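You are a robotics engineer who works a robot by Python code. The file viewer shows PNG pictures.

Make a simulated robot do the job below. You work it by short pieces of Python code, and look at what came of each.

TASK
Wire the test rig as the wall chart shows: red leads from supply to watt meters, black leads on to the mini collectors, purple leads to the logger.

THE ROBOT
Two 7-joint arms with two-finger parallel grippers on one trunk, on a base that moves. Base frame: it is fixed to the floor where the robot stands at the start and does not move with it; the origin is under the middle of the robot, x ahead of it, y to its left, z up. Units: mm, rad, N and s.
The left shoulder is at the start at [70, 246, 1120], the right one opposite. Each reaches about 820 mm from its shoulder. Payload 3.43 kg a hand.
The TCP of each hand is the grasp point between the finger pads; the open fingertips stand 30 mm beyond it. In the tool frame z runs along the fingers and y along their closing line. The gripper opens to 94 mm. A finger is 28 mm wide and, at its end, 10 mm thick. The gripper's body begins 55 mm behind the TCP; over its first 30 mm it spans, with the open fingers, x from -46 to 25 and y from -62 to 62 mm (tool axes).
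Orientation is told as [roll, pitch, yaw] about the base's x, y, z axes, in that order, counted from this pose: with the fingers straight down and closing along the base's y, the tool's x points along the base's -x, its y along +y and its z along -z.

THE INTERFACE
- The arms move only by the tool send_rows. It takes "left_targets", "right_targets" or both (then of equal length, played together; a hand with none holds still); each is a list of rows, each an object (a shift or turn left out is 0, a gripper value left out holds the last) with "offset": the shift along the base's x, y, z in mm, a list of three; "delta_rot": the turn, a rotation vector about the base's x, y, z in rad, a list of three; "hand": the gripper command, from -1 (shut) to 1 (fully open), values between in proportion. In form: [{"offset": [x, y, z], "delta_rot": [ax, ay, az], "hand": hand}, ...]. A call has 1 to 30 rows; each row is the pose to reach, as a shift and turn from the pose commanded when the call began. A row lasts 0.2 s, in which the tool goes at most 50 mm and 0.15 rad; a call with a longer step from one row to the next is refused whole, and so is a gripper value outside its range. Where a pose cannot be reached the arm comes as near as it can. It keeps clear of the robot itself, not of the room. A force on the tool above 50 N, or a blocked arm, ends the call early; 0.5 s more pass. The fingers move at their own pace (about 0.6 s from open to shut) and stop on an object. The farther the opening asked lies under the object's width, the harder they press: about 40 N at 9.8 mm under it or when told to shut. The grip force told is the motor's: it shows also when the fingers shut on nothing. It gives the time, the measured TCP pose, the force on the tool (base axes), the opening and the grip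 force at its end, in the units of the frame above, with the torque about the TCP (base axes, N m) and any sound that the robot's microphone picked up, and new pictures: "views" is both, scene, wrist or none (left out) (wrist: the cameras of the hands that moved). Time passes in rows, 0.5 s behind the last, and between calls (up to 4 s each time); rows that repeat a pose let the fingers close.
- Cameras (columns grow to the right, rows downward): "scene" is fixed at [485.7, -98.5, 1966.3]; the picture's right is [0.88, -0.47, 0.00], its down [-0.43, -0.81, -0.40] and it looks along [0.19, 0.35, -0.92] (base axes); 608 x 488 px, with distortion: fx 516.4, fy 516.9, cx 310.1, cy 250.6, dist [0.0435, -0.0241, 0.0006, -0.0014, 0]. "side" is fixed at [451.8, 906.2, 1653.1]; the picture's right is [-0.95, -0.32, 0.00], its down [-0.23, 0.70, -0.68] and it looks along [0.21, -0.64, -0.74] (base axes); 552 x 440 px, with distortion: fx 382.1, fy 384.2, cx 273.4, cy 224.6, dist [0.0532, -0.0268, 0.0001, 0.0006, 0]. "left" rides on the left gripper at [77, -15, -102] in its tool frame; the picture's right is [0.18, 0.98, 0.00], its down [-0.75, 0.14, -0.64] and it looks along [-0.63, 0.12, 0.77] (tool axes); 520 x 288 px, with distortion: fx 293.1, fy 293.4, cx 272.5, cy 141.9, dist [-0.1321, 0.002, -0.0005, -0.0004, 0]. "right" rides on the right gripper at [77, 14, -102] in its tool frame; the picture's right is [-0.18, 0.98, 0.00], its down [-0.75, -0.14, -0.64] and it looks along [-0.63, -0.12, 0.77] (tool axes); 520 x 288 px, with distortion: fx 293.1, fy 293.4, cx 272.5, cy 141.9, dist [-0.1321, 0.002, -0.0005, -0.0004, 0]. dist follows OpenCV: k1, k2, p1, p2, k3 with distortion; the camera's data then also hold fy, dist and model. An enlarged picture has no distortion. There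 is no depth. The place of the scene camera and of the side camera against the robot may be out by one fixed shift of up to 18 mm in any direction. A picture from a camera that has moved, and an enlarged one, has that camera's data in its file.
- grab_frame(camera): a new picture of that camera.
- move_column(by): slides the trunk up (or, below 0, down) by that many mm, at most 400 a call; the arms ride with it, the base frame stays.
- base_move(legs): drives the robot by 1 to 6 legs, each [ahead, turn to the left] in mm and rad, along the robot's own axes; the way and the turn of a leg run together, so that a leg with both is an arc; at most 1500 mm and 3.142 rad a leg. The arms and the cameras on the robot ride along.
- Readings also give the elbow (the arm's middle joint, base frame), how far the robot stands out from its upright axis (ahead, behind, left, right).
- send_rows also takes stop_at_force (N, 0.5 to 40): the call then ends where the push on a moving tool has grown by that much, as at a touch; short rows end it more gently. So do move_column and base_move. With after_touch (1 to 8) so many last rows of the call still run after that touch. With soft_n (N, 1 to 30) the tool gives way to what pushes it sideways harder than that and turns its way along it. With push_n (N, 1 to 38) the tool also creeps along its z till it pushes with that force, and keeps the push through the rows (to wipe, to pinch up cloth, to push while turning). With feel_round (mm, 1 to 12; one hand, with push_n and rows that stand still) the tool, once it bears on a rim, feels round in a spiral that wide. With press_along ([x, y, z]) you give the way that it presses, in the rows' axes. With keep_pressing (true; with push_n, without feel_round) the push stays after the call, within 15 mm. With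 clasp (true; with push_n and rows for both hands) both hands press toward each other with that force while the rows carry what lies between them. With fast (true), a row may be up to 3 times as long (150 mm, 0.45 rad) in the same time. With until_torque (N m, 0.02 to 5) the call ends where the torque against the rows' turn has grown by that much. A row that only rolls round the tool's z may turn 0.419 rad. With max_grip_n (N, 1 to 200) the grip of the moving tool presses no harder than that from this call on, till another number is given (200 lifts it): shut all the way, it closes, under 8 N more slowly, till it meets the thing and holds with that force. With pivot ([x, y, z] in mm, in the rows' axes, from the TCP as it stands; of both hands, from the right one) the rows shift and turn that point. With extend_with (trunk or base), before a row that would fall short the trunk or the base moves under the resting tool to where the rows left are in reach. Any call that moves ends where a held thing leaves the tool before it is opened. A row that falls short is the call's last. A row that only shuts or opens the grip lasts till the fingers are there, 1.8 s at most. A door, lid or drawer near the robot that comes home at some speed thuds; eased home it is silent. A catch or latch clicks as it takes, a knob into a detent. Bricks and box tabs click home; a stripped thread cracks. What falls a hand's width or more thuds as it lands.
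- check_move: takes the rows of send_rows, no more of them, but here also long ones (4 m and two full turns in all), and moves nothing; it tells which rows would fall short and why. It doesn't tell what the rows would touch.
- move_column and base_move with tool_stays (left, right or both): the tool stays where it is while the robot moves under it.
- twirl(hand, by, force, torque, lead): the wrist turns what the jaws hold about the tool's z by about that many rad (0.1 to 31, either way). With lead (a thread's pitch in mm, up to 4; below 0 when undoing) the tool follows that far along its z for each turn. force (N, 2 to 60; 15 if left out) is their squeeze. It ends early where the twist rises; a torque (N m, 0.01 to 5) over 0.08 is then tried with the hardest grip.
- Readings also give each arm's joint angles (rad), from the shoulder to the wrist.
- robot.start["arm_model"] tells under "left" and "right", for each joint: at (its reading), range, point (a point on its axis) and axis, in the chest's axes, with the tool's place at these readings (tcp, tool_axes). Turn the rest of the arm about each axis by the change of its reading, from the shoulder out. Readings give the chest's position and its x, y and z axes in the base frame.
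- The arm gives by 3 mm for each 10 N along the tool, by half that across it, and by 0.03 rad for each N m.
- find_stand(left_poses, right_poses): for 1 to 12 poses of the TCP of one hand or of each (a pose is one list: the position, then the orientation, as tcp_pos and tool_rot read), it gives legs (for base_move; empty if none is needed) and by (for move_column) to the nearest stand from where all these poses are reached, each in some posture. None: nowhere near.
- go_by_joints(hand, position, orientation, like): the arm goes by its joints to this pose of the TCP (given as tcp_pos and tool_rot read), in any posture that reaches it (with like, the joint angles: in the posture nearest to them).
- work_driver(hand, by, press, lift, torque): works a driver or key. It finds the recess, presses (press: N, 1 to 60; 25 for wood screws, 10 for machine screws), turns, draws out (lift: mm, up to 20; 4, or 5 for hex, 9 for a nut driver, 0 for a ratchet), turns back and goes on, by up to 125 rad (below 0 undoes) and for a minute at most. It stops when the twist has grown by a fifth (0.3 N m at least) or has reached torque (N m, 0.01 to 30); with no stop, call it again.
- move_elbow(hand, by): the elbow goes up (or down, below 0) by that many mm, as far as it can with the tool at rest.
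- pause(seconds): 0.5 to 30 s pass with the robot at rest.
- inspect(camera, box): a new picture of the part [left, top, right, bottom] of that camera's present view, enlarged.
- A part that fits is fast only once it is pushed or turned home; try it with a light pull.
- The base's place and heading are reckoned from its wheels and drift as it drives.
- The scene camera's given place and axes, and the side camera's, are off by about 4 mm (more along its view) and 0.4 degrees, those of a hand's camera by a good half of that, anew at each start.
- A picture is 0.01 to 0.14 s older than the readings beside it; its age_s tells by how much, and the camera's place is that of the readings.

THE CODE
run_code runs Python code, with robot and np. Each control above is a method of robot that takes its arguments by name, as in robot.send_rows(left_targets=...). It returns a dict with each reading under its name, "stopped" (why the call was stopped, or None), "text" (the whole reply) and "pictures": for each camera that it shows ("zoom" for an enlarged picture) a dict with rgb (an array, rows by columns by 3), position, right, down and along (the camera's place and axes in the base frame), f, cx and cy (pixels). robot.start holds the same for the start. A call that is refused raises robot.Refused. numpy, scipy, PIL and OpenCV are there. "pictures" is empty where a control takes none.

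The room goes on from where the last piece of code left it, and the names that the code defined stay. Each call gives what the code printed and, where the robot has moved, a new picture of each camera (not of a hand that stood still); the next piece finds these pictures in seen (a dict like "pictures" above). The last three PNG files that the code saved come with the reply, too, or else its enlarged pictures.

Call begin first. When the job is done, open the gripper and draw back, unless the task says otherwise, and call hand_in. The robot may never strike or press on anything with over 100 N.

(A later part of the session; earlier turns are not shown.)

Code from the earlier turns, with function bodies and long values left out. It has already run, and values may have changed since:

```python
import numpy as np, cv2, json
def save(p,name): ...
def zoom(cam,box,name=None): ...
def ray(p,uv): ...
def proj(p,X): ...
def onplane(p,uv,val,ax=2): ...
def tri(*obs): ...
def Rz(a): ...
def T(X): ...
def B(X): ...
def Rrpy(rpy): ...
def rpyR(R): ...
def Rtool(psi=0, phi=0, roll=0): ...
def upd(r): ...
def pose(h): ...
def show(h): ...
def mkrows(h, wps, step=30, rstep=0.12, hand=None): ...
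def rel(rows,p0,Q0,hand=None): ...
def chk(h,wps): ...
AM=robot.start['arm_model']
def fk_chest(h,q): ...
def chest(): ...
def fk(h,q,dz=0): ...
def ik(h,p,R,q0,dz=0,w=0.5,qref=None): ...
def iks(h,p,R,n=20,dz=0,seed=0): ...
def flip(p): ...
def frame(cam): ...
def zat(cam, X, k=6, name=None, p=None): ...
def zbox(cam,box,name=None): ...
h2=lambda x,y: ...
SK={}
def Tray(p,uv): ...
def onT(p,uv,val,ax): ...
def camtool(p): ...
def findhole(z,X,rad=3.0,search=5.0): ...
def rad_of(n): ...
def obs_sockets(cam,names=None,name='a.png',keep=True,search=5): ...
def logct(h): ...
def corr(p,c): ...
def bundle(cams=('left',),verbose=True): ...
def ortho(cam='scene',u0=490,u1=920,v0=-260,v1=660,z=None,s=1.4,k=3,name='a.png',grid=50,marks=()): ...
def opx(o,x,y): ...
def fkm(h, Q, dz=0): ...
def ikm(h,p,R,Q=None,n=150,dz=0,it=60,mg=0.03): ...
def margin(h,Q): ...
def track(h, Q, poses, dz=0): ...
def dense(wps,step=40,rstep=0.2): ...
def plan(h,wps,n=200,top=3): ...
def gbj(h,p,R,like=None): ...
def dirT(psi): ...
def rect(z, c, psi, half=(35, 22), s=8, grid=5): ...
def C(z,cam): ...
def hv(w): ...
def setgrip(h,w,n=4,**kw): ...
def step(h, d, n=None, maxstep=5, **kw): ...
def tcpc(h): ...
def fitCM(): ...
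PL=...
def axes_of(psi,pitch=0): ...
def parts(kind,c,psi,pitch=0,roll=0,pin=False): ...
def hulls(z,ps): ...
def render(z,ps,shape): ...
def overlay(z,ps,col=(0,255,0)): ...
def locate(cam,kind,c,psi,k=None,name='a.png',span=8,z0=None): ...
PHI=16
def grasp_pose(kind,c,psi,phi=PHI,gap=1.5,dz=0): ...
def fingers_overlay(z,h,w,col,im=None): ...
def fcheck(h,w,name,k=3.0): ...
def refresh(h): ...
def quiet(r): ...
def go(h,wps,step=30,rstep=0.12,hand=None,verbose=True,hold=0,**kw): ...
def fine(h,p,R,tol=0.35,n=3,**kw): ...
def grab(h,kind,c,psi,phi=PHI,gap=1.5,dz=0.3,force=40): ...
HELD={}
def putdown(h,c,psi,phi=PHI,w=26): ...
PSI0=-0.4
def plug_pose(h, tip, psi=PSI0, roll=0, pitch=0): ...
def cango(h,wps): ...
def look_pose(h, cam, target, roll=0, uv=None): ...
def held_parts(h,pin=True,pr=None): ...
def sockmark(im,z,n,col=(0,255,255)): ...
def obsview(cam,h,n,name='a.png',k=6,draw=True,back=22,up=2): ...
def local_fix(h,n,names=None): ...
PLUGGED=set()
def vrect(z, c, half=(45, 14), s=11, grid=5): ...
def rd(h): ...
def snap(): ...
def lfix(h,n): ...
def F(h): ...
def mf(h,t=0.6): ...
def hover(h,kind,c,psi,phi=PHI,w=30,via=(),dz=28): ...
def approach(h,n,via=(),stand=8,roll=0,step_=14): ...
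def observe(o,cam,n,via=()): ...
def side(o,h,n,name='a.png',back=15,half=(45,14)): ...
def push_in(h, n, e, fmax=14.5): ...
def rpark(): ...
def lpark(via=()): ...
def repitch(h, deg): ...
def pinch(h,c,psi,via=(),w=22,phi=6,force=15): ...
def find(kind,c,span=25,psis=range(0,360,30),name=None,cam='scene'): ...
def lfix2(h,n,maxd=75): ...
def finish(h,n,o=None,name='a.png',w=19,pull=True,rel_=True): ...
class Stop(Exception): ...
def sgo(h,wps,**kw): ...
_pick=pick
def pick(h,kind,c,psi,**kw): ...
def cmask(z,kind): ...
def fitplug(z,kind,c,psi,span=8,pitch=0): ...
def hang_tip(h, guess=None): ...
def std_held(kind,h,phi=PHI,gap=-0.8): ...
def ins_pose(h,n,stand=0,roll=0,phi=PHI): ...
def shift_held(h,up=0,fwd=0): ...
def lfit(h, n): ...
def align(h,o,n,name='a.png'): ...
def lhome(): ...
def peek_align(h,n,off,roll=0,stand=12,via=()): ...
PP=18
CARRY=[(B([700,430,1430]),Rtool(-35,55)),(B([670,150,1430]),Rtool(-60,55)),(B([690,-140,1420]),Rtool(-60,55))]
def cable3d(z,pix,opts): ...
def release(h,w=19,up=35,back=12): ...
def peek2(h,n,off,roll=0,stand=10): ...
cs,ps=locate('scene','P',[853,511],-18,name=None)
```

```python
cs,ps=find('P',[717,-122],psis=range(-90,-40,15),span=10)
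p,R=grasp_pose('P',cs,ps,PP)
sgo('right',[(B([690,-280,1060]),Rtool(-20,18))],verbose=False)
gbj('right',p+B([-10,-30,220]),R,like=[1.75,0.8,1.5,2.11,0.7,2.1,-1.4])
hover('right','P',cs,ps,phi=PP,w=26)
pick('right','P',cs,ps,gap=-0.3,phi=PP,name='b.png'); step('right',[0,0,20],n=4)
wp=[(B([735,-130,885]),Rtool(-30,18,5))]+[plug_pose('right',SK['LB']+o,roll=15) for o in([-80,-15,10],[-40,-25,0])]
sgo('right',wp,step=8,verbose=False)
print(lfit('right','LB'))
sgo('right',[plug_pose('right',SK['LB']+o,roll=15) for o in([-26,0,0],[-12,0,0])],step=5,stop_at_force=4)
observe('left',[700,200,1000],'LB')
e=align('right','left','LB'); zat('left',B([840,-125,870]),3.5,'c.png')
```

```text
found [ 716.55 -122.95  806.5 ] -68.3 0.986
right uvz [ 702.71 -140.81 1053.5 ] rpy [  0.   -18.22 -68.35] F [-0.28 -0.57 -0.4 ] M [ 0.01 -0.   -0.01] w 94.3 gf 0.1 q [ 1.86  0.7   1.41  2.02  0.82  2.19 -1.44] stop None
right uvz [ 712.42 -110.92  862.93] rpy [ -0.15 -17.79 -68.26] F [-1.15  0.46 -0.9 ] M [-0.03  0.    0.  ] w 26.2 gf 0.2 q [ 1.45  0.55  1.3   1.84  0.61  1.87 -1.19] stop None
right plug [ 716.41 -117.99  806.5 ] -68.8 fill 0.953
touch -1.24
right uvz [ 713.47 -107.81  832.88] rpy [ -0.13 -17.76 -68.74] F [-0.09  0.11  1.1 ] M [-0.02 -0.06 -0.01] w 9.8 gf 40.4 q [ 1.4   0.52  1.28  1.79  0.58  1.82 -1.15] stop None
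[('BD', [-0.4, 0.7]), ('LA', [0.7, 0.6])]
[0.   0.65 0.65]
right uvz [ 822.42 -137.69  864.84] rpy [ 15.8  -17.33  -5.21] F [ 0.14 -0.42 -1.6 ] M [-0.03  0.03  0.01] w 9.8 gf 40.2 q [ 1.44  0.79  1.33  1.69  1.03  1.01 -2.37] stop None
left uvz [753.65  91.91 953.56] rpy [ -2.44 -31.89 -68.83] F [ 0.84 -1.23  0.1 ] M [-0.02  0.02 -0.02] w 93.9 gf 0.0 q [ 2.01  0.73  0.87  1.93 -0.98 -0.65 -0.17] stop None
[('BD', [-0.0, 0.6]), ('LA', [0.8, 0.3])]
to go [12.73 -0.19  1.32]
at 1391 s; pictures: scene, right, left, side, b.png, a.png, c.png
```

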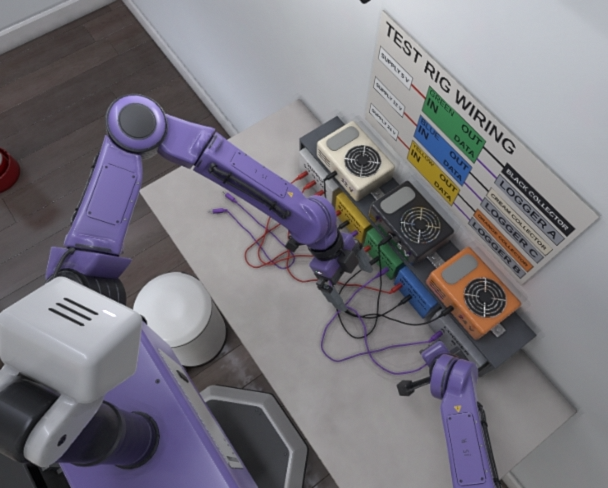

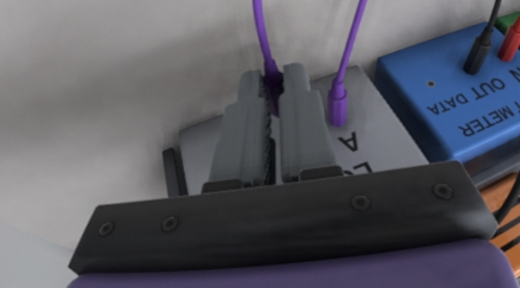

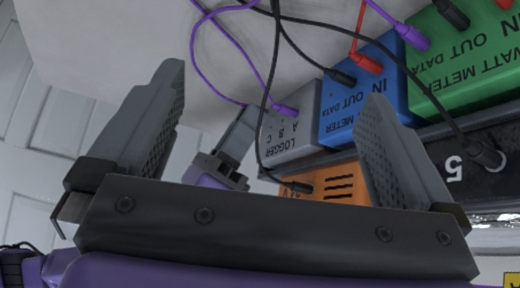

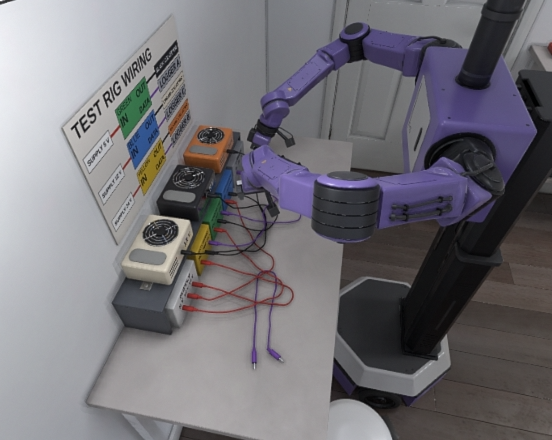

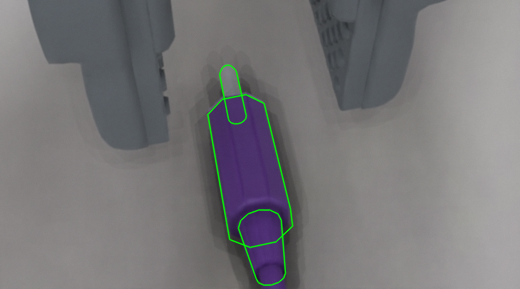

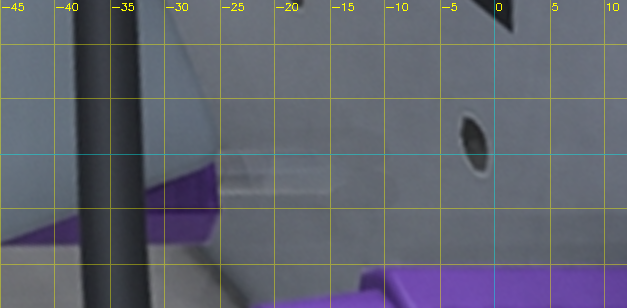

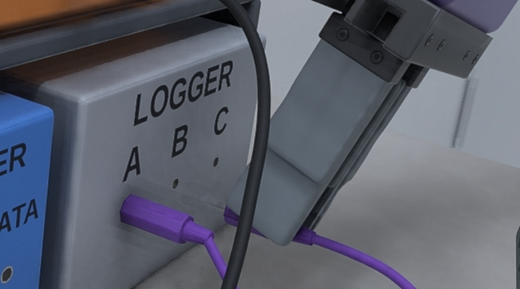

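```python
import inspect as _i
print(PLUGGED, HELD)
align('right','left','LB')
```

```text
{'GD', 'LA', 'GI', 'GO', 'S5', 'YO', 'YI', 'YD', 'S24', 'CC', 'BO', 'CO', 'CK', 'BI', 'S12'} {'right': {'kind': 'P', 'c': array([-3.5 ,  0.  , 31.58]), 'ax': array([-0.95,  0.  ,  0.31])}}
[('BD', [-0.0, 0.6]), ('LA', [0.9, 0.2])]
to go [12.73 -0.1   1.28]
at 1391 s; pictures: a.png
```

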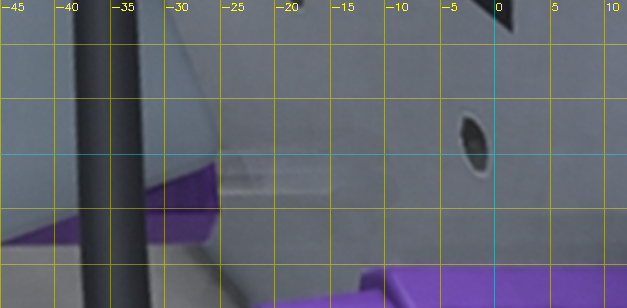

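```python
step('right',[5,0.1,2.1],n=3); e=align('right','left','LB')
```

```text
[('BD', [-1.9, 1.8]), ('LA', [-0.4, 1.4])]
to go [ 5.51 -0.39 -0.07]
at 1392 s; pictures: scene, right, side, a.png
```

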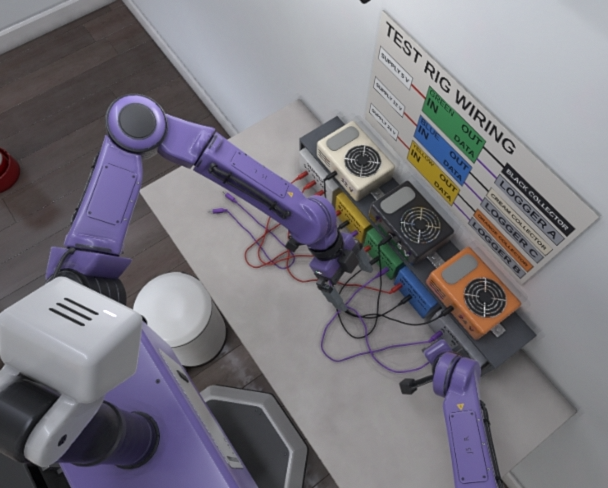

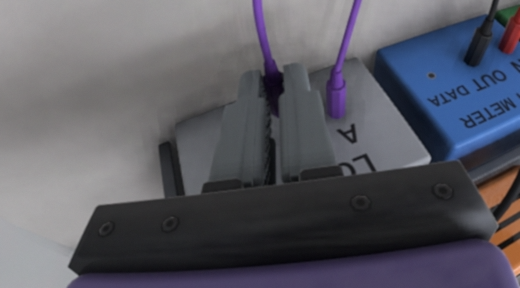

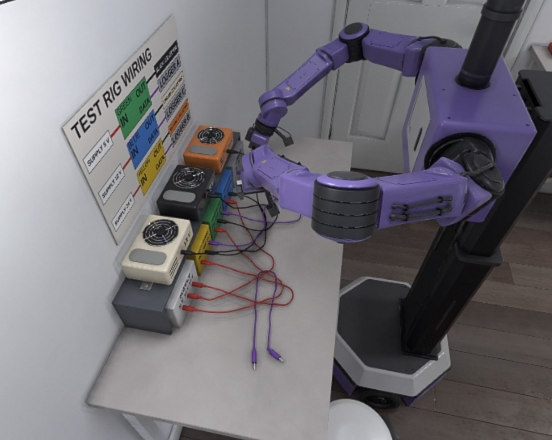

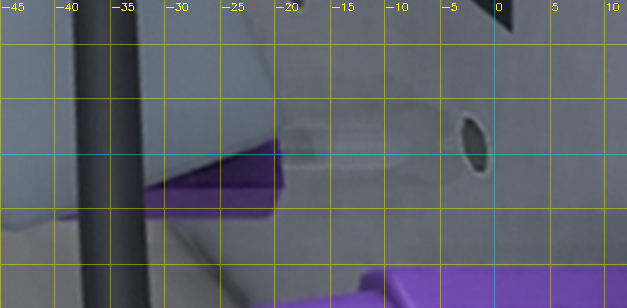

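```python
ok=push_in('right','LB',np.array([6.5,-0.1,0.2]))
if ok: finish('right','LB','left')
```

```text
s -1.0 depth~-1.0 F [ 0.07 -0.21 -0.5 ] 
  s 1.0 depth~0.9 F [-0.21  0.64  0.3 ] 
  s 3.0 depth~2.9 F [-0.24 -0.27 -0.7 ] 
  s 5.5 depth~4.2 F [-2.36 -1.69 -2.  ] 
  s 8.0 depth~6.8 F [-2.31  0.83 -1.1 ] 
  s 10.5 depth~7.7 F [-5.21  0.32 -0.8 ] 
  s 13.0 depth~8.8 F [-7.69 -0.85 -1.  ] 
  s 15.5 depth~11.3 F [-7.83 -1.13  0.3 ] 
  s 18.0 depth~13.2 F [-8.96 -1.28  0.  ] ['heard: snap']
  s 20.5 depth~13.3 F [-13.27   0.43  -0.7 ] 
snap [13.79 -0.61  0.72]
pull [2.17 1.82 0.2 ]
press [-8.85  0.22  2.5 ]
rest [-2.29  3.14  0.2 ]
[] 18.8 [-0.13  0.52  0.7 ]
after [ 0.1  -0.01  0.2 ]
at 1415 s; pictures: scene, right, side, a.png
```

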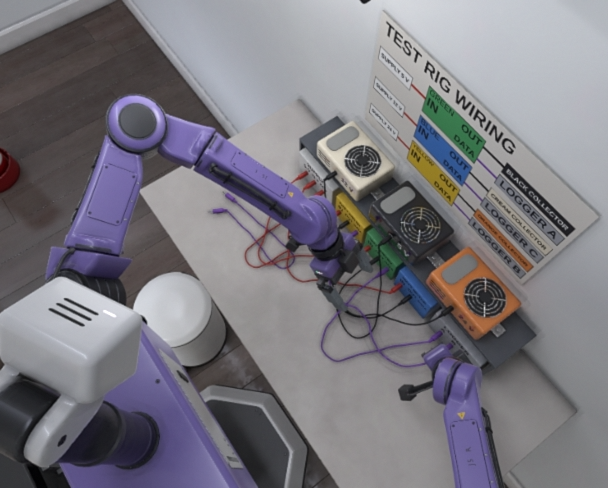

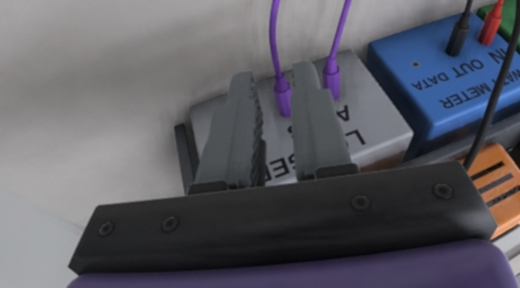

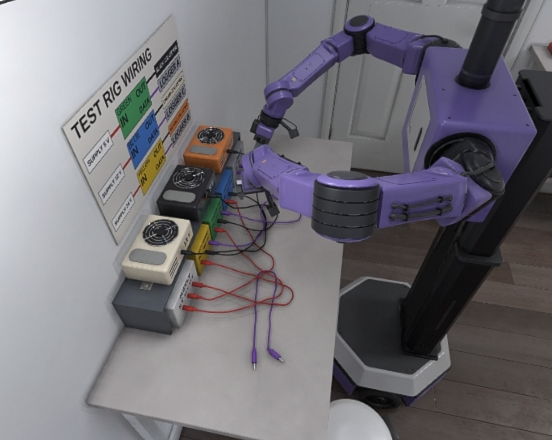

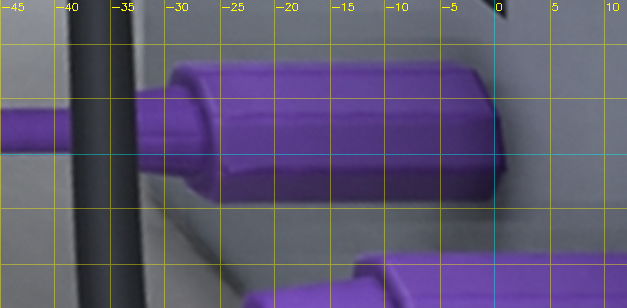

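```python
print(CARRY)
sgo('left',[(B([720,170,1030]),Rtool(-60,30)),(B([700,400,1060]),Rtool(-30,20))])
sgo('right',[(B([760,-170,960]),Rtool(-10,18,15)),(B([680,-400,1060]),Rtool(-30,18))])
```

```text
[(array([ 634.19,  522.21, 1430.  ]), array([[-0.51,  0.46,  0.73],
       [ 0.26,  0.89, -0.37],
       [-0.82,  0.  , -0.57]])), (array([ 643.  ,  240.74, 1430.  ]), array([[-0.35,  0.79,  0.5 ],
       [ 0.45,  0.61, -0.65],
       [-0.82,  0.  , -0.57]])), (array([ 702.7 ,  -43.75, 1420.  ]), array([[-0.35,  0.79,  0.5 ],
       [ 0.45,  0.61, -0.65],
       [-0.82,  0.  , -0.57]]))]
left uvz [ 697.85  399.02 1060.38] rpy [ -0.15 -20.46 -30.16] F [-1.17 -0.44  0.6 ] M [0.   0.01 0.01] w 93.9 gf 0.1 q [ 2.69  1.75  0.69  2.11 -0.99 -1.81  0.49] stop None
right uvz [ 680.09 -398.78 1061.1 ] rpy [  0.11 -17.97 -30.17] F [-0.11 -0.79  0.5 ] M [-0.   -0.02 -0.03] w 18.8 gf 0.2 q [ 2.05  1.65  1.29  2.22  0.74  1.96 -2.71] stop None
at 1421 s; pictures: scene, right, left, side
```

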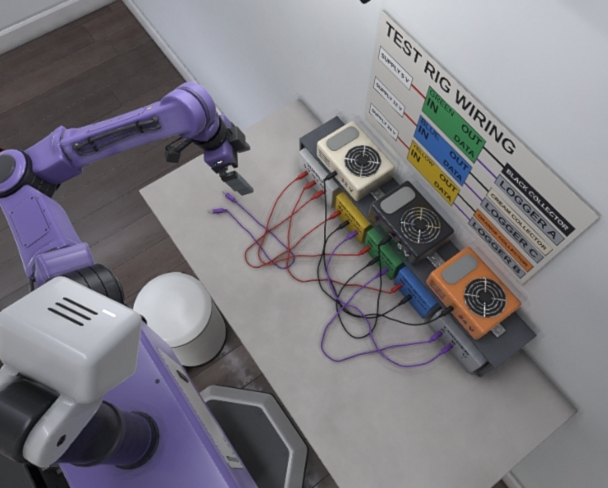

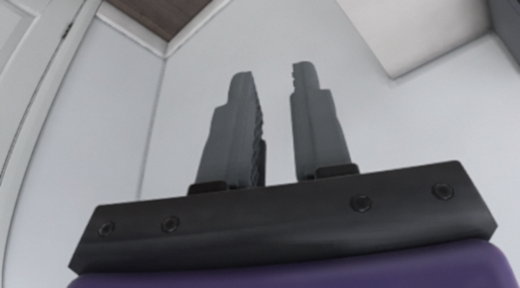

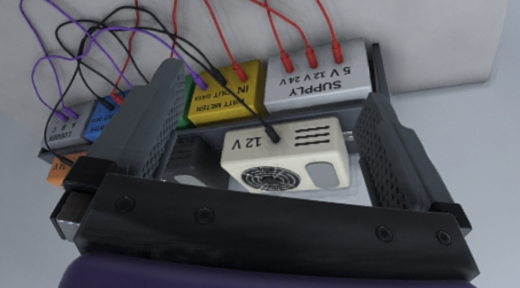

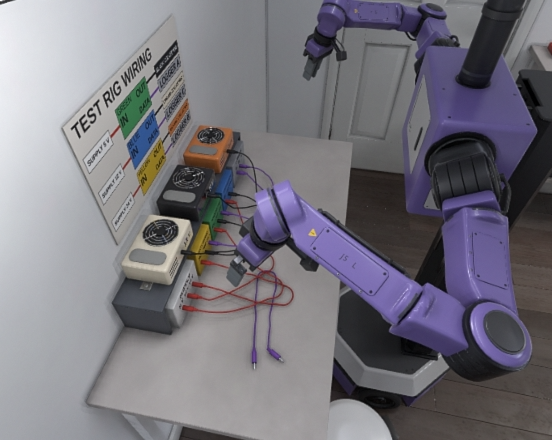

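```python
lhome(); lpark()
ortho(520,900,100,560,2.0,4,'a.png')
zat('side',B([700,260,805]),5,'b.png')
zat('scene',B([700,270,805]),5,'c.png')
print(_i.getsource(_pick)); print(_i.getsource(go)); print(PL['P'], PHI, PSI0)
```

```text
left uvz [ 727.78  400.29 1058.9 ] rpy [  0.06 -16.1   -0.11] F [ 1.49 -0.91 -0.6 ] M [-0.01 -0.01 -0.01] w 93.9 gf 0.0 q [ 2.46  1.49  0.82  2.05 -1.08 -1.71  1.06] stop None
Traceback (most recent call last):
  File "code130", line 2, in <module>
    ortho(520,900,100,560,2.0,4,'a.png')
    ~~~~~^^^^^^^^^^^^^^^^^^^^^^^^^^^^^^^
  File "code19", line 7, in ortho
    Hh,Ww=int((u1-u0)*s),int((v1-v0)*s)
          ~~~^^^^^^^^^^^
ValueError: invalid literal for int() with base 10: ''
at 1425 s; pictures: scene, left, side
```

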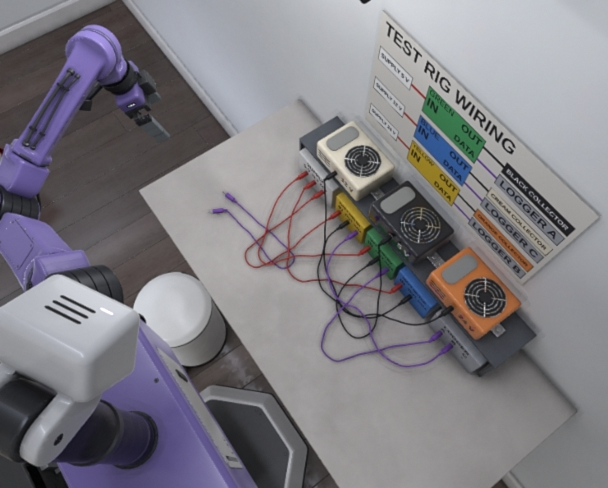

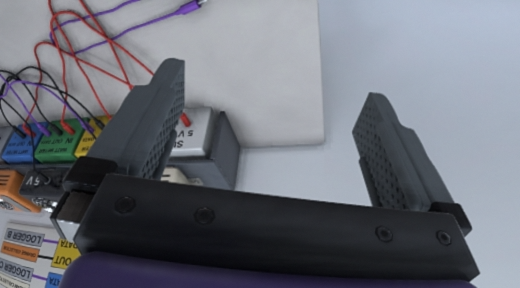

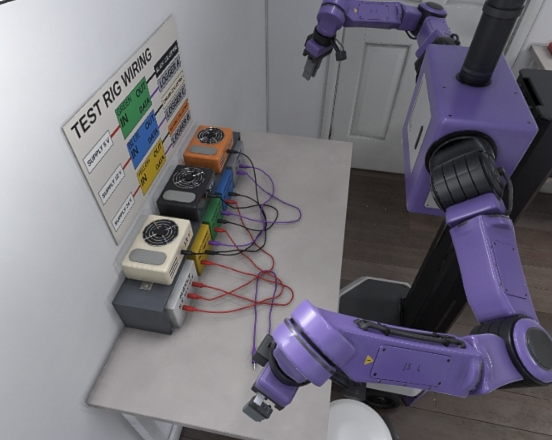

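```python
print(PL['P'], PHI, PSI0)
zat('side',B([700,260,805]),5,'b.png');
zat('scene',B([700,270,805]),5,'c.png');
```

```text
{'r': 5.5, 'L': 25, 'pin': 14, 'pr': 1.75, 'sr': (3.7, 2.4, 10)} 16 -0.4
at 1425 s; pictures: b.png, c.png
```

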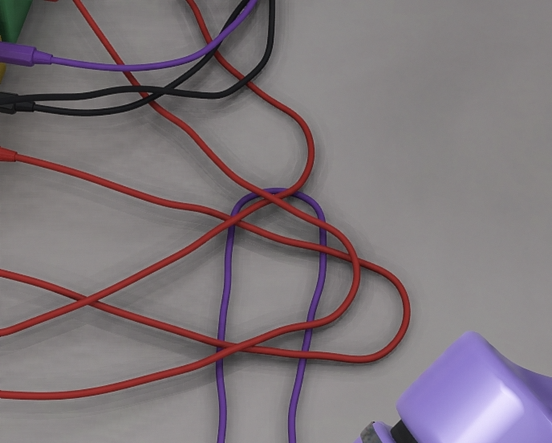

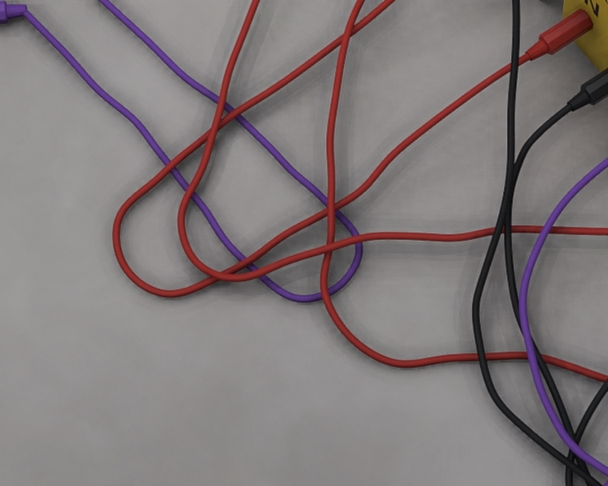

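```python
ortho('scene',500,920,-260,660,s=1.4,k=4,name='a.png')
cA,pA=find('P',[683,487],psis=range(60,150,15),span=12); cB,pB=find('P',[635,470],psis=range(110,190,15),span=12)
print([(T(p),rpyR(R)) for p,R in CARRY])
```

```text
found [683.69 484.26 806.5 ] 103.3 0.975
found [638.04 469.18 806.5 ] 150.4 0.979
[(array([ 700.,  430., 1430.]), array([ 0.  , -0.96, -0.47])), (array([ 670.,  150., 1430.]), array([ 0.  , -0.96, -0.91])), (array([ 690., -140., 1420.]), array([ 0.  , -0.96, -0.91]))]
at 1425 s; pictures: a.png
```

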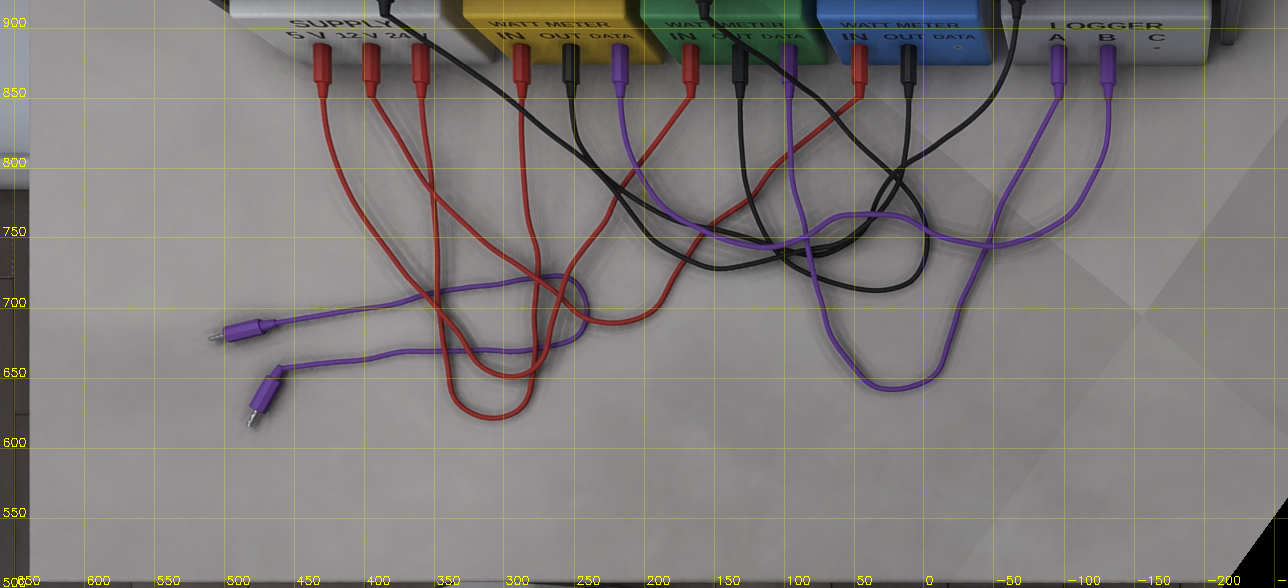

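```python
g=grasp_pose('P',cA,pA,PP)
print(T(g[0]))
pull=[(B([655,620,850]),Rtool(100,18)),(B([640,760,860]),Rtool(95,18))]
for nm,up in [('u1',[(B([660,680,1050]),Rtool(50,25)),(B([700,520,1300]),Rtool(0,45))]),]:
    wps=[(g[0]+[0,0,60],g[1]),g]+pull+up+CARRY+[(B([760,-215,1360]),Rtool(-60,55)),(B([680,-85,1288]),Rtool(-60,55)),(B([700,0,1050]),Rtool(-20,25,-10)),ins_pose('left','BD',40,-20,PP),ins_pose('left','BD',0,-20,PP)]
    for k in (4,6,9,len(wps)):
        print('upto',k); plan('left',wps[:k],n=300,top=3)
print(AM['left']['range'])
```

```text
[686.36 472.98 833.86]
upto 4
0.63 [ 2.26  1.27  0.46  1.88  0.92  1.56 -1.22] -> [ 2.15  1.42  0.36  1.1   1.31  1.13 -2.08]
0.63 [ 2.25  1.27  0.47  1.88  0.92  1.56 -1.22] -> [ 2.14  1.42  0.37  1.1   1.31  1.14 -2.08]
0.63 [ 2.24  1.28  0.48  1.88  0.91  1.57 -1.22] -> [ 2.13  1.42  0.4   1.1   1.3   1.14 -2.08]
upto 6
0.17 [ 2.28  1.25  0.42  1.88 -1.3  -1.54  2.84] -> [ 2.79  1.66  1.18  1.82 -0.94 -1.99  0.83]
0.13 [ 2.35  1.19  0.32  1.88 -1.28 -1.46  2.82] -> [ 2.83  1.66  1.15  1.82 -0.94 -2.    0.83]
0.13 [ 1.97  1.37  0.81  1.88 -1.33 -1.69  2.87] -> [ 2.45  1.65  1.51  1.82 -0.93 -1.96  0.81]
upto 9
0.13 [ 2.28  1.25  0.42  1.88 -1.3  -1.54  2.84] -> [ 2.63  0.21  1.35  1.41 -0.46 -0.97  0.45]
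0.13 [ 1.97  1.37  0.81  1.88 -1.33 -1.69  2.87] -> [ 2.45  0.23  1.57  1.41 -0.7  -1.1   0.62]
0.12 [ 1.87  1.39  0.92  1.88 -1.34 -1.72  2.88] -> [ 2.39  0.23  1.64  1.41 -0.77 -1.16  0.67]
upto 14
0.13 [ 2.28  1.25  0.42  1.88 -1.3  -1.54  2.84] -> [ 1.92 -0.08  0.54  1.33 -0.66 -0.35  1.  ]
0.13 [ 1.97  1.37  0.81  1.88 -1.33 -1.69  2.87] -> [ 1.77  0.1   0.81  1.33 -1.16 -0.56  1.34]
0.12 [ 1.87  1.39  0.92  1.88 -1.34 -1.72  2.88] -> [ 1.71  0.15  0.91  1.33 -1.26 -0.64  1.39]
[[-1.15192, 2.96706], [-0.40143, 2.56563], [-2.56563, 2.56563], [0.03491, 2.51327], [-2.86234, 2.86234], [-2.86234, 2.86234], [-3.00197, 3.00197]]
at 1425 s; pictures: none, as the robot has not moved
```

```python
setgrip('left',30,3)
sgo('left',[(B([660,540,1040]),Rtool(40,18)),(B([680,490,980]),Rtool(95,18))],step=30)
hover('left','P',cA,pA,phi=PP,w=30)
c,p_=locate('left','P',cA,pA,name='a.png')
```

```text
left uvz [681.69 490.31 978.86] rpy [  0.28 -18.07  95.23] F [0.28 0.57 0.3 ] M [0. 0. 0.] w 30.5 gf 0.0 q [ 2.08  1.52  0.97  1.96 -1.18 -2.02  2.77] stop None
left uvz [686.23 471.4  862.72] rpy [ -0.27 -18.07 103.27] F [-0.2   0.03  0.6 ] M [0.   0.01 0.01] w 30.5 gf 0.1 q [ 1.87  1.33  0.81  1.85 -1.4  -1.58  2.86] stop None
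left plug [688.71 483.27 806.5 ] 103.3 fill 0.974
at 1432 s; pictures: scene, left, side, a.png
```

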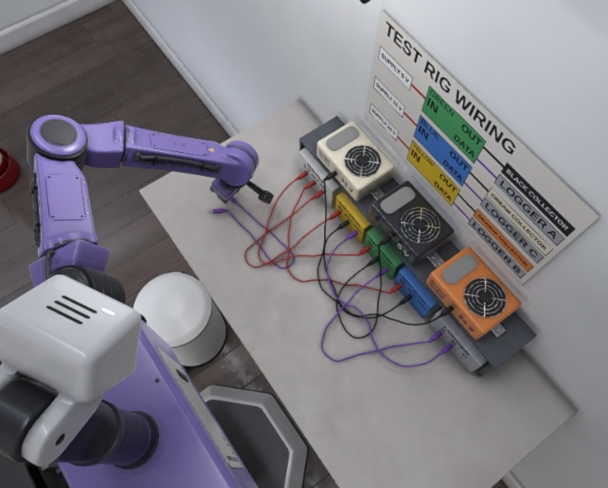

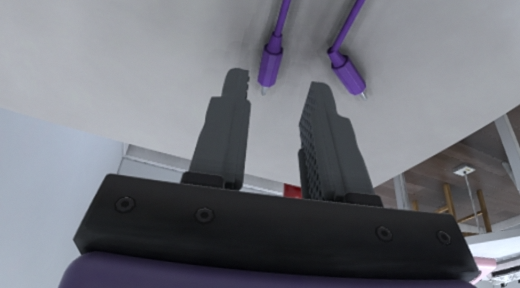

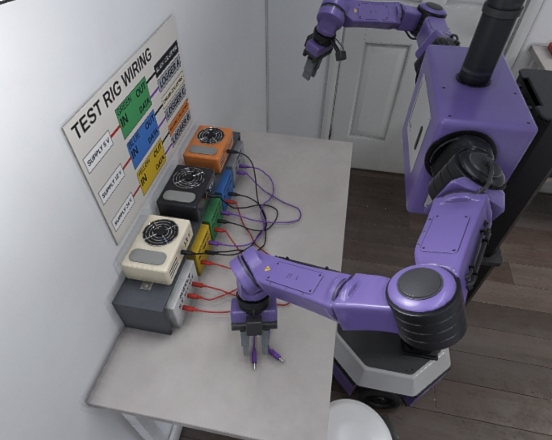

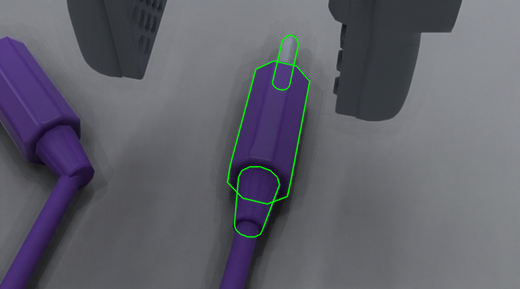

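```python
pick('left','P',c,p_,phi=PP,gap=0,w=24)
step('left',[0,0,12],n=3); show('left')
zat('left',pose('left')[0]+pose('left')[1]@HELD['left']['c'],3.2,'b.png');
```

```text
left plug [688.78 483.28 806.5 ] 103.2 fill 0.974
touch -1.28
left uvz [690.8  474.34 833.07] rpy [  0.1  -17.66 103.17] F [-0.2   0.03  0.5 ] M [0.   0.02 0.  ] w 9.8 gf 40.3 q [ 1.81  1.26  0.79  1.77 -1.43 -1.47  2.82] stop None
left uvz [689.97 475.51 844.2 ] rpy [  0.06 -17.7  103.13] F [-0.02  0.61  0.1 ] M [ 0.01 -0.02 -0.01] w 9.8 gf 40.3 q [ 1.85  1.29  0.79  1.8  -1.41 -1.51  2.83] stop None
at 1439 s; pictures: scene, left, side, a.png, b.png
```

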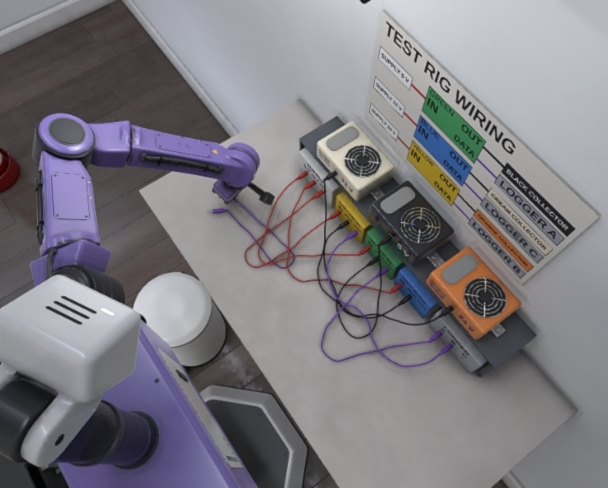

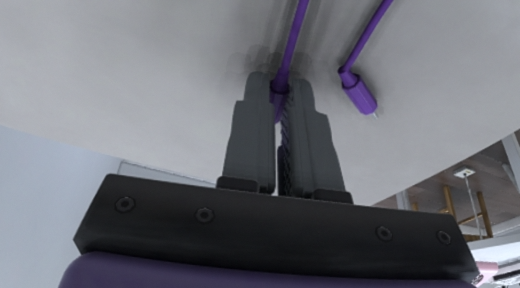

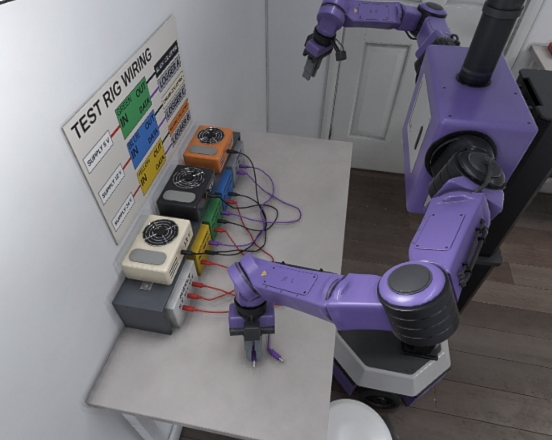

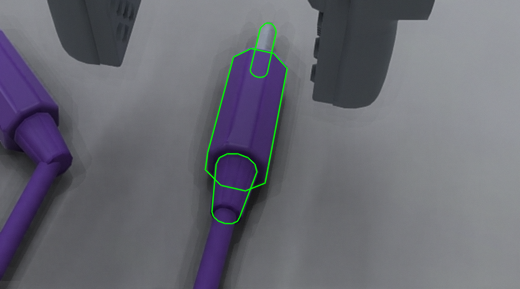

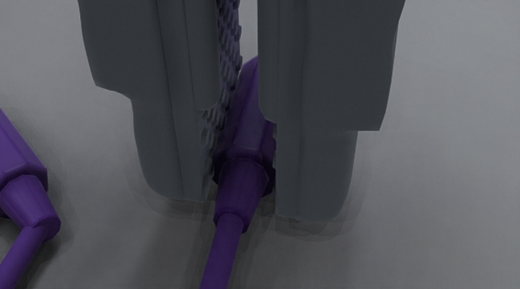

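```python
sgo('left',[(B([690,620,850]),Rtool(92,18))],step=10,stop_at_force=3)
ortho('side',520,920,100,700,s=1.4,k=3,name='a.png');
```

```text
left uvz [690.15 617.59 850.66] rpy [ -0.18 -17.81  92.34] F [-0.93 -0.17  0.1 ] M [-0.02 -0.03 -0.02] w 9.8 gf 39.7 q [ 1.89  1.45  0.77  1.52 -1.47 -1.35  2.19] stop None
at 1445 s; pictures: scene, left, side, a.png
```

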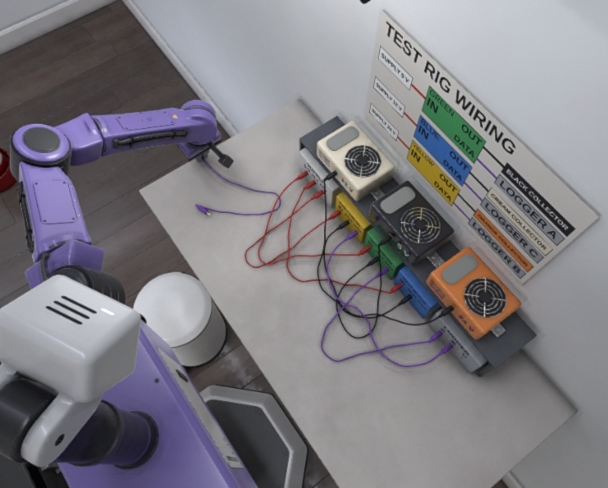

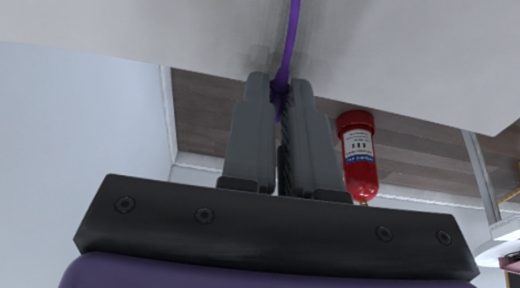

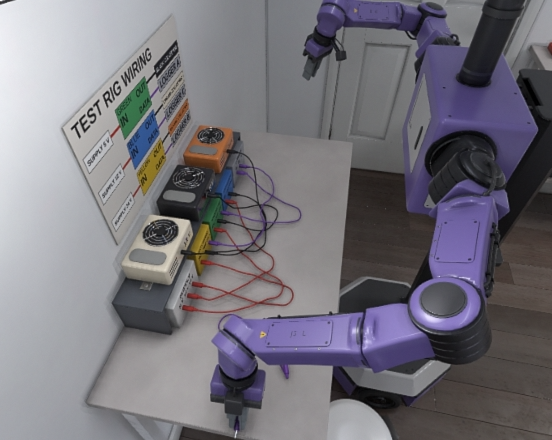

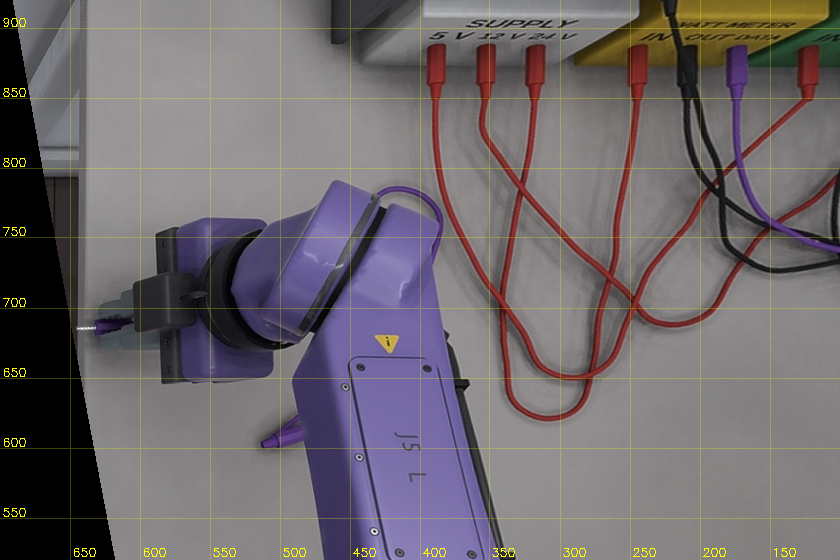

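```python
sgo('left',[(B([670,680,870]),Rtool(85,18))],step=10,stop_at_force=3)
ortho('scene',500,920,200,700,s=1.6,k=4,name='a.png');
```

```text
left uvz [667.8  681.18 869.6 ] rpy [  0.01 -18.07  84.67] F [-0.44 -0.24 -0.1 ] M [ 0.04 -0.04  0.05] w 9.8 gf 40.0 q [ 1.95  1.57  0.8   1.43 -1.48 -1.33  1.84] stop None
at 1448 s; pictures: scene, left, side, a.png
```

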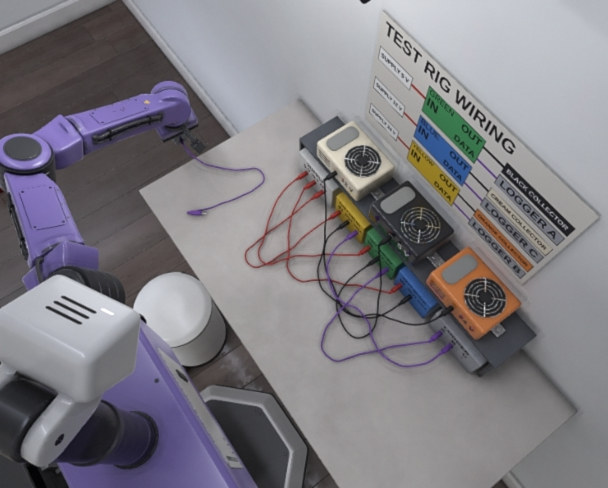

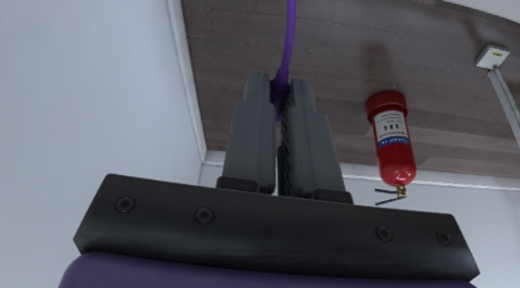

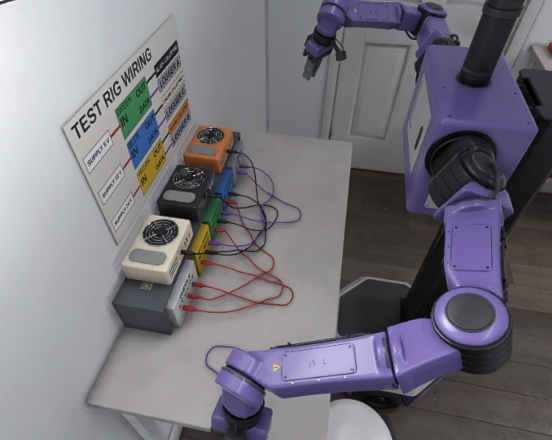

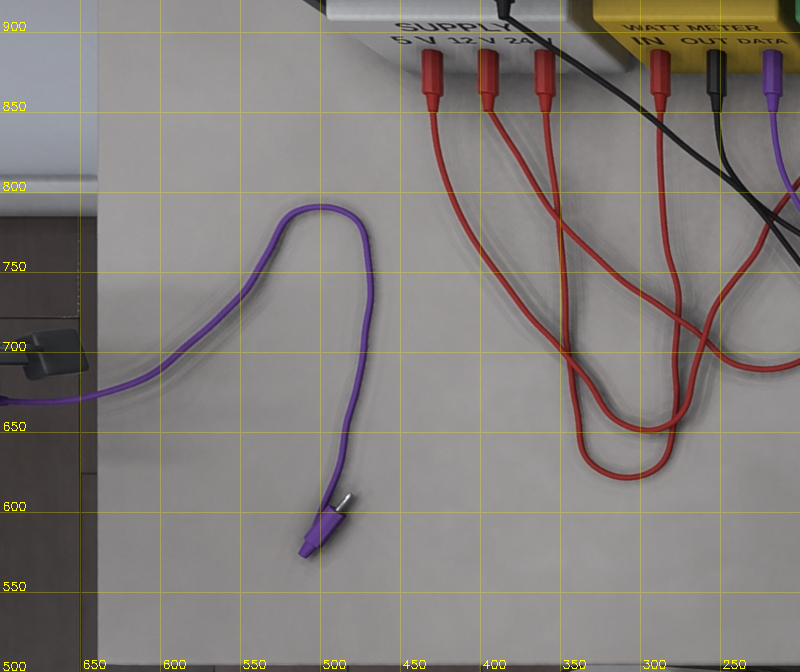

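```python
sgo('left',[(B([680,640,1030]),Rtool(55,22)),(B([700,580,1220]),Rtool(15,38)),(B([700,540,1340]),Rtool(-15,50)),(B([700,520,1420]),Rtool(-30,55))],step=22)
robot.pause(seconds=2)
zat('scene',B([660,510,860]),4,'a.png');
```

```text
left uvz [ 700.25  520.37 1419.77] rpy [ -0.18 -55.09 -29.59] F [ 0.15  0.38 -0.8 ] M [-0.03 -0.04 -0.03] w 9.8 gf 40.4 q [ 2.57  1.38  1.53  1.28 -0.46 -2.06  0.32] stop None
at 1458 s; pictures: scene, left, side, a.png
```

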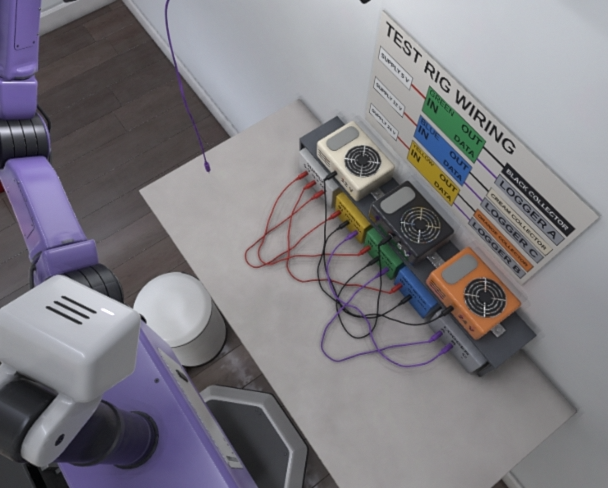

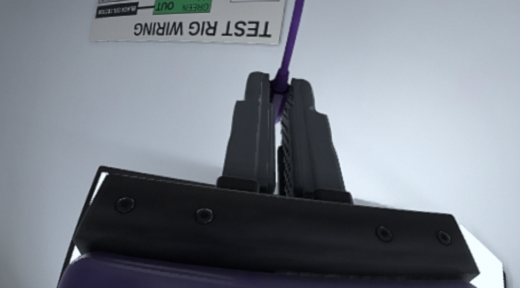

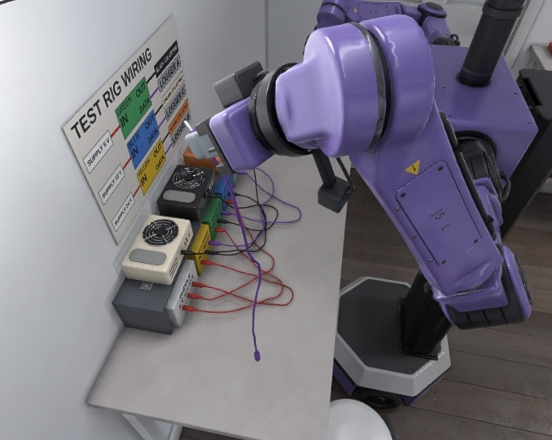

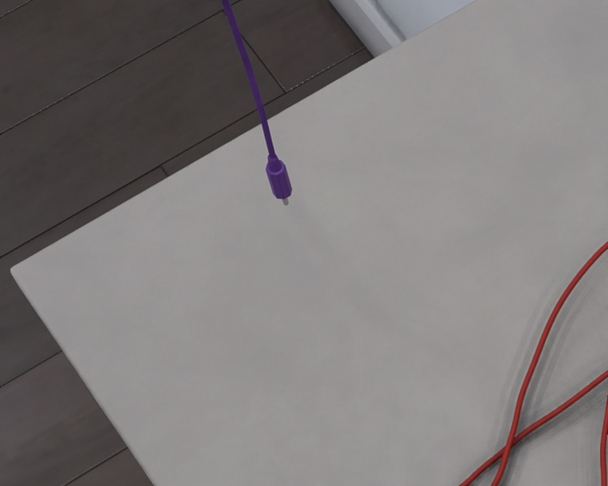

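```python
sgo('right',[(B([640,-490,1060]),Rtool(-30,18))],verbose=False)
sgo('left',CARRY+[(B([760,-250,1400]),Rtool(-60,55))],step=18)
robot.pause(seconds=4)
zat('side',B([730,-220,860]),4,'a.png');
```

```text
left hand would fall short: row 14 (row 14: the arm would meet the robot's body; short by 7.0 mm and 0.0 rad; the last pose is in reach with the trunk moved by 50.0 mm; with extend_with the robot looks for a place from which the rows are in reach) [array([ 700.15,  475.32, 1424.86]), array([ 700.,  430., 1430.]), array([ 694.,  374., 1430.]), array([ 688.,  318., 1430.]), array([ 682.,  262., 1430.]), array([ 676.,  206., 1430.]), array([ 670.,  150., 1430.]), array([ 674.,   92., 1428.]), array([ 678.,   34., 1426.]), array([ 682.,  -24., 1424.]), array([ 686.,  -82., 1422.]), array([ 690., -140., 1420.]), array([ 725., -195., 1410.]), array([ 760., -250., 1400.])]
Traceback (most recent call last):
  File "code139", line 2, in <module>
    sgo('left',CARRY+[(B([760,-250,1400]),Rtool(-60,55))],step=18)
    ~~~^^^^^^^^^^^^^^^^^^^^^^^^^^^^^^^^^^^^^^^^^^^^^^^^^^^^^^^^^^^
  File "code69", line 5, in sgo
    if not cango(h,wps): raise Stop('path not in reach')
                         ^^^^^^^^^^^^^^^^^^^^^^^^^^^^^^^
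Stop: path not in reach
at 1461 s; pictures: scene, right, side
```

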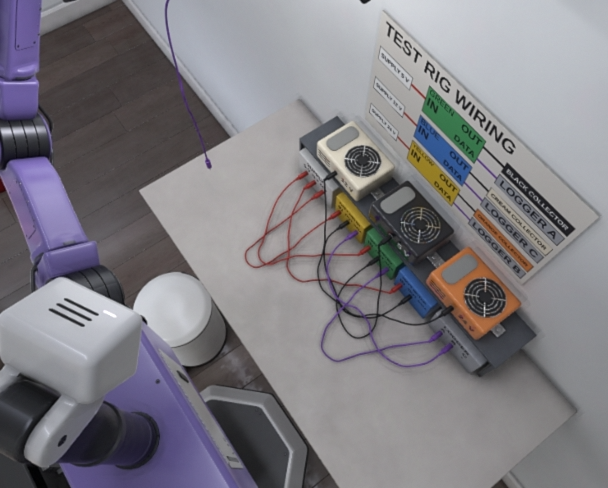

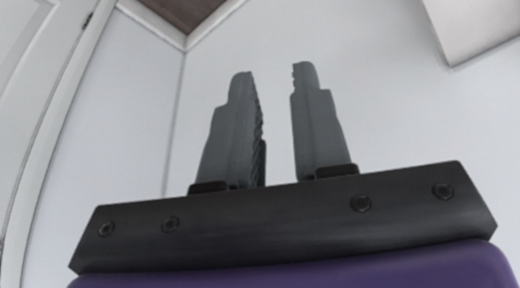

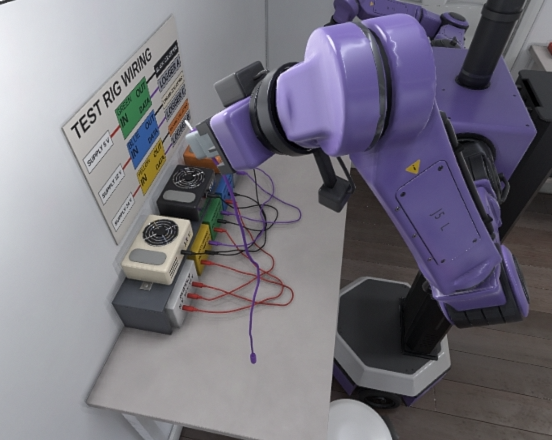

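```python
for tgt in ([775,-240,1385],[775,-228,1385],[765,-218,1385]):
    w=CARRY+[(B(tgt),Rtool(-60,55))]
    if cango('left',w+[(B(np.array(tgt)+[0,0,-25]),Rtool(-60,55))]): break
print(tgt)
sgo('left',w,step=18)
robot.pause(seconds=4)
zat('side',B([730,-220,860]),4,'a.png');
```

```text
[775, -240, 1385]
left uvz [ 775.19 -242.42 1384.19] rpy [  0.44 -55.15 -60.74] F [-0.64 -0.21 -0.6 ] M [-0.   -0.03  0.  ] w 9.8 gf 39.8 q [ 2.31 -0.25  1.5   0.73 -0.62 -1.11  0.34] stop None
at 1477 s; pictures: scene, left, side, a.png
```

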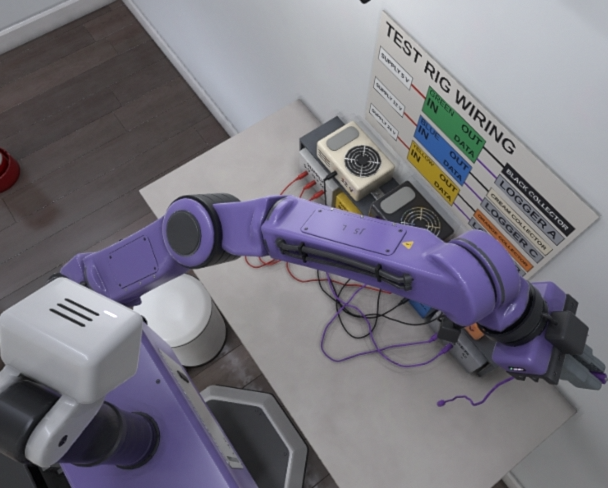

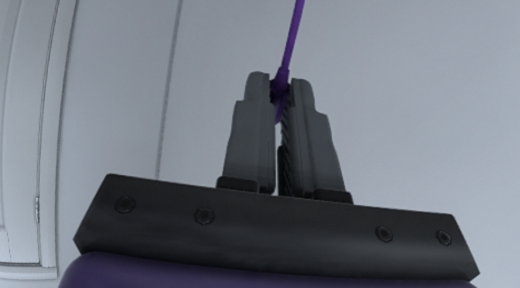

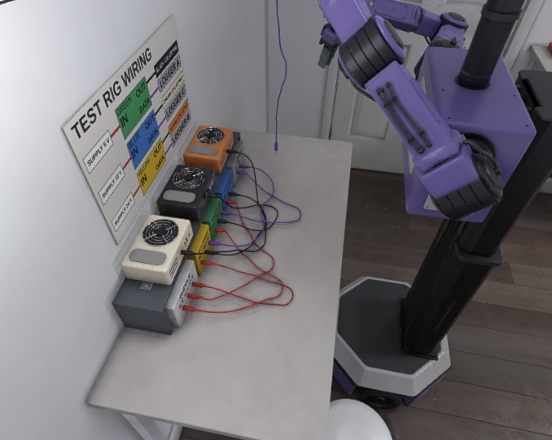

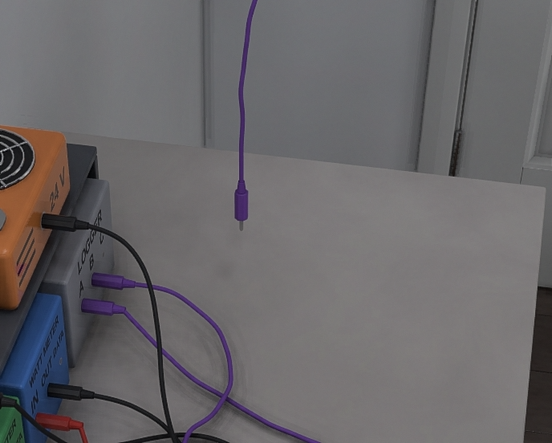

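```python
R=Rtool(-60,55)
sgo('left',[(B([773,-238,1350]),R),(B([762,-222,1326]),R),(B([730,-180,1306]),R),(B([700,-130,1286]),R)],step=7)
zat('side',B([730,-200,830]),4,'b.png');
ortho('scene',520,920,-380,100,s=1.4,k=4,name='a.png');
```

```text
left uvz [ 699.75 -128.94 1287.78] rpy [  0.16 -55.08 -59.91] F [-0.03 -0.2  -1.2 ] M [ 0.01 -0.02  0.01] w 9.8 gf 39.6 q [ 2.46  0.33  1.32  1.77 -0.95 -0.7   0.66] stop None
at 1483 s; pictures: scene, left, side, b.png, a.png
```

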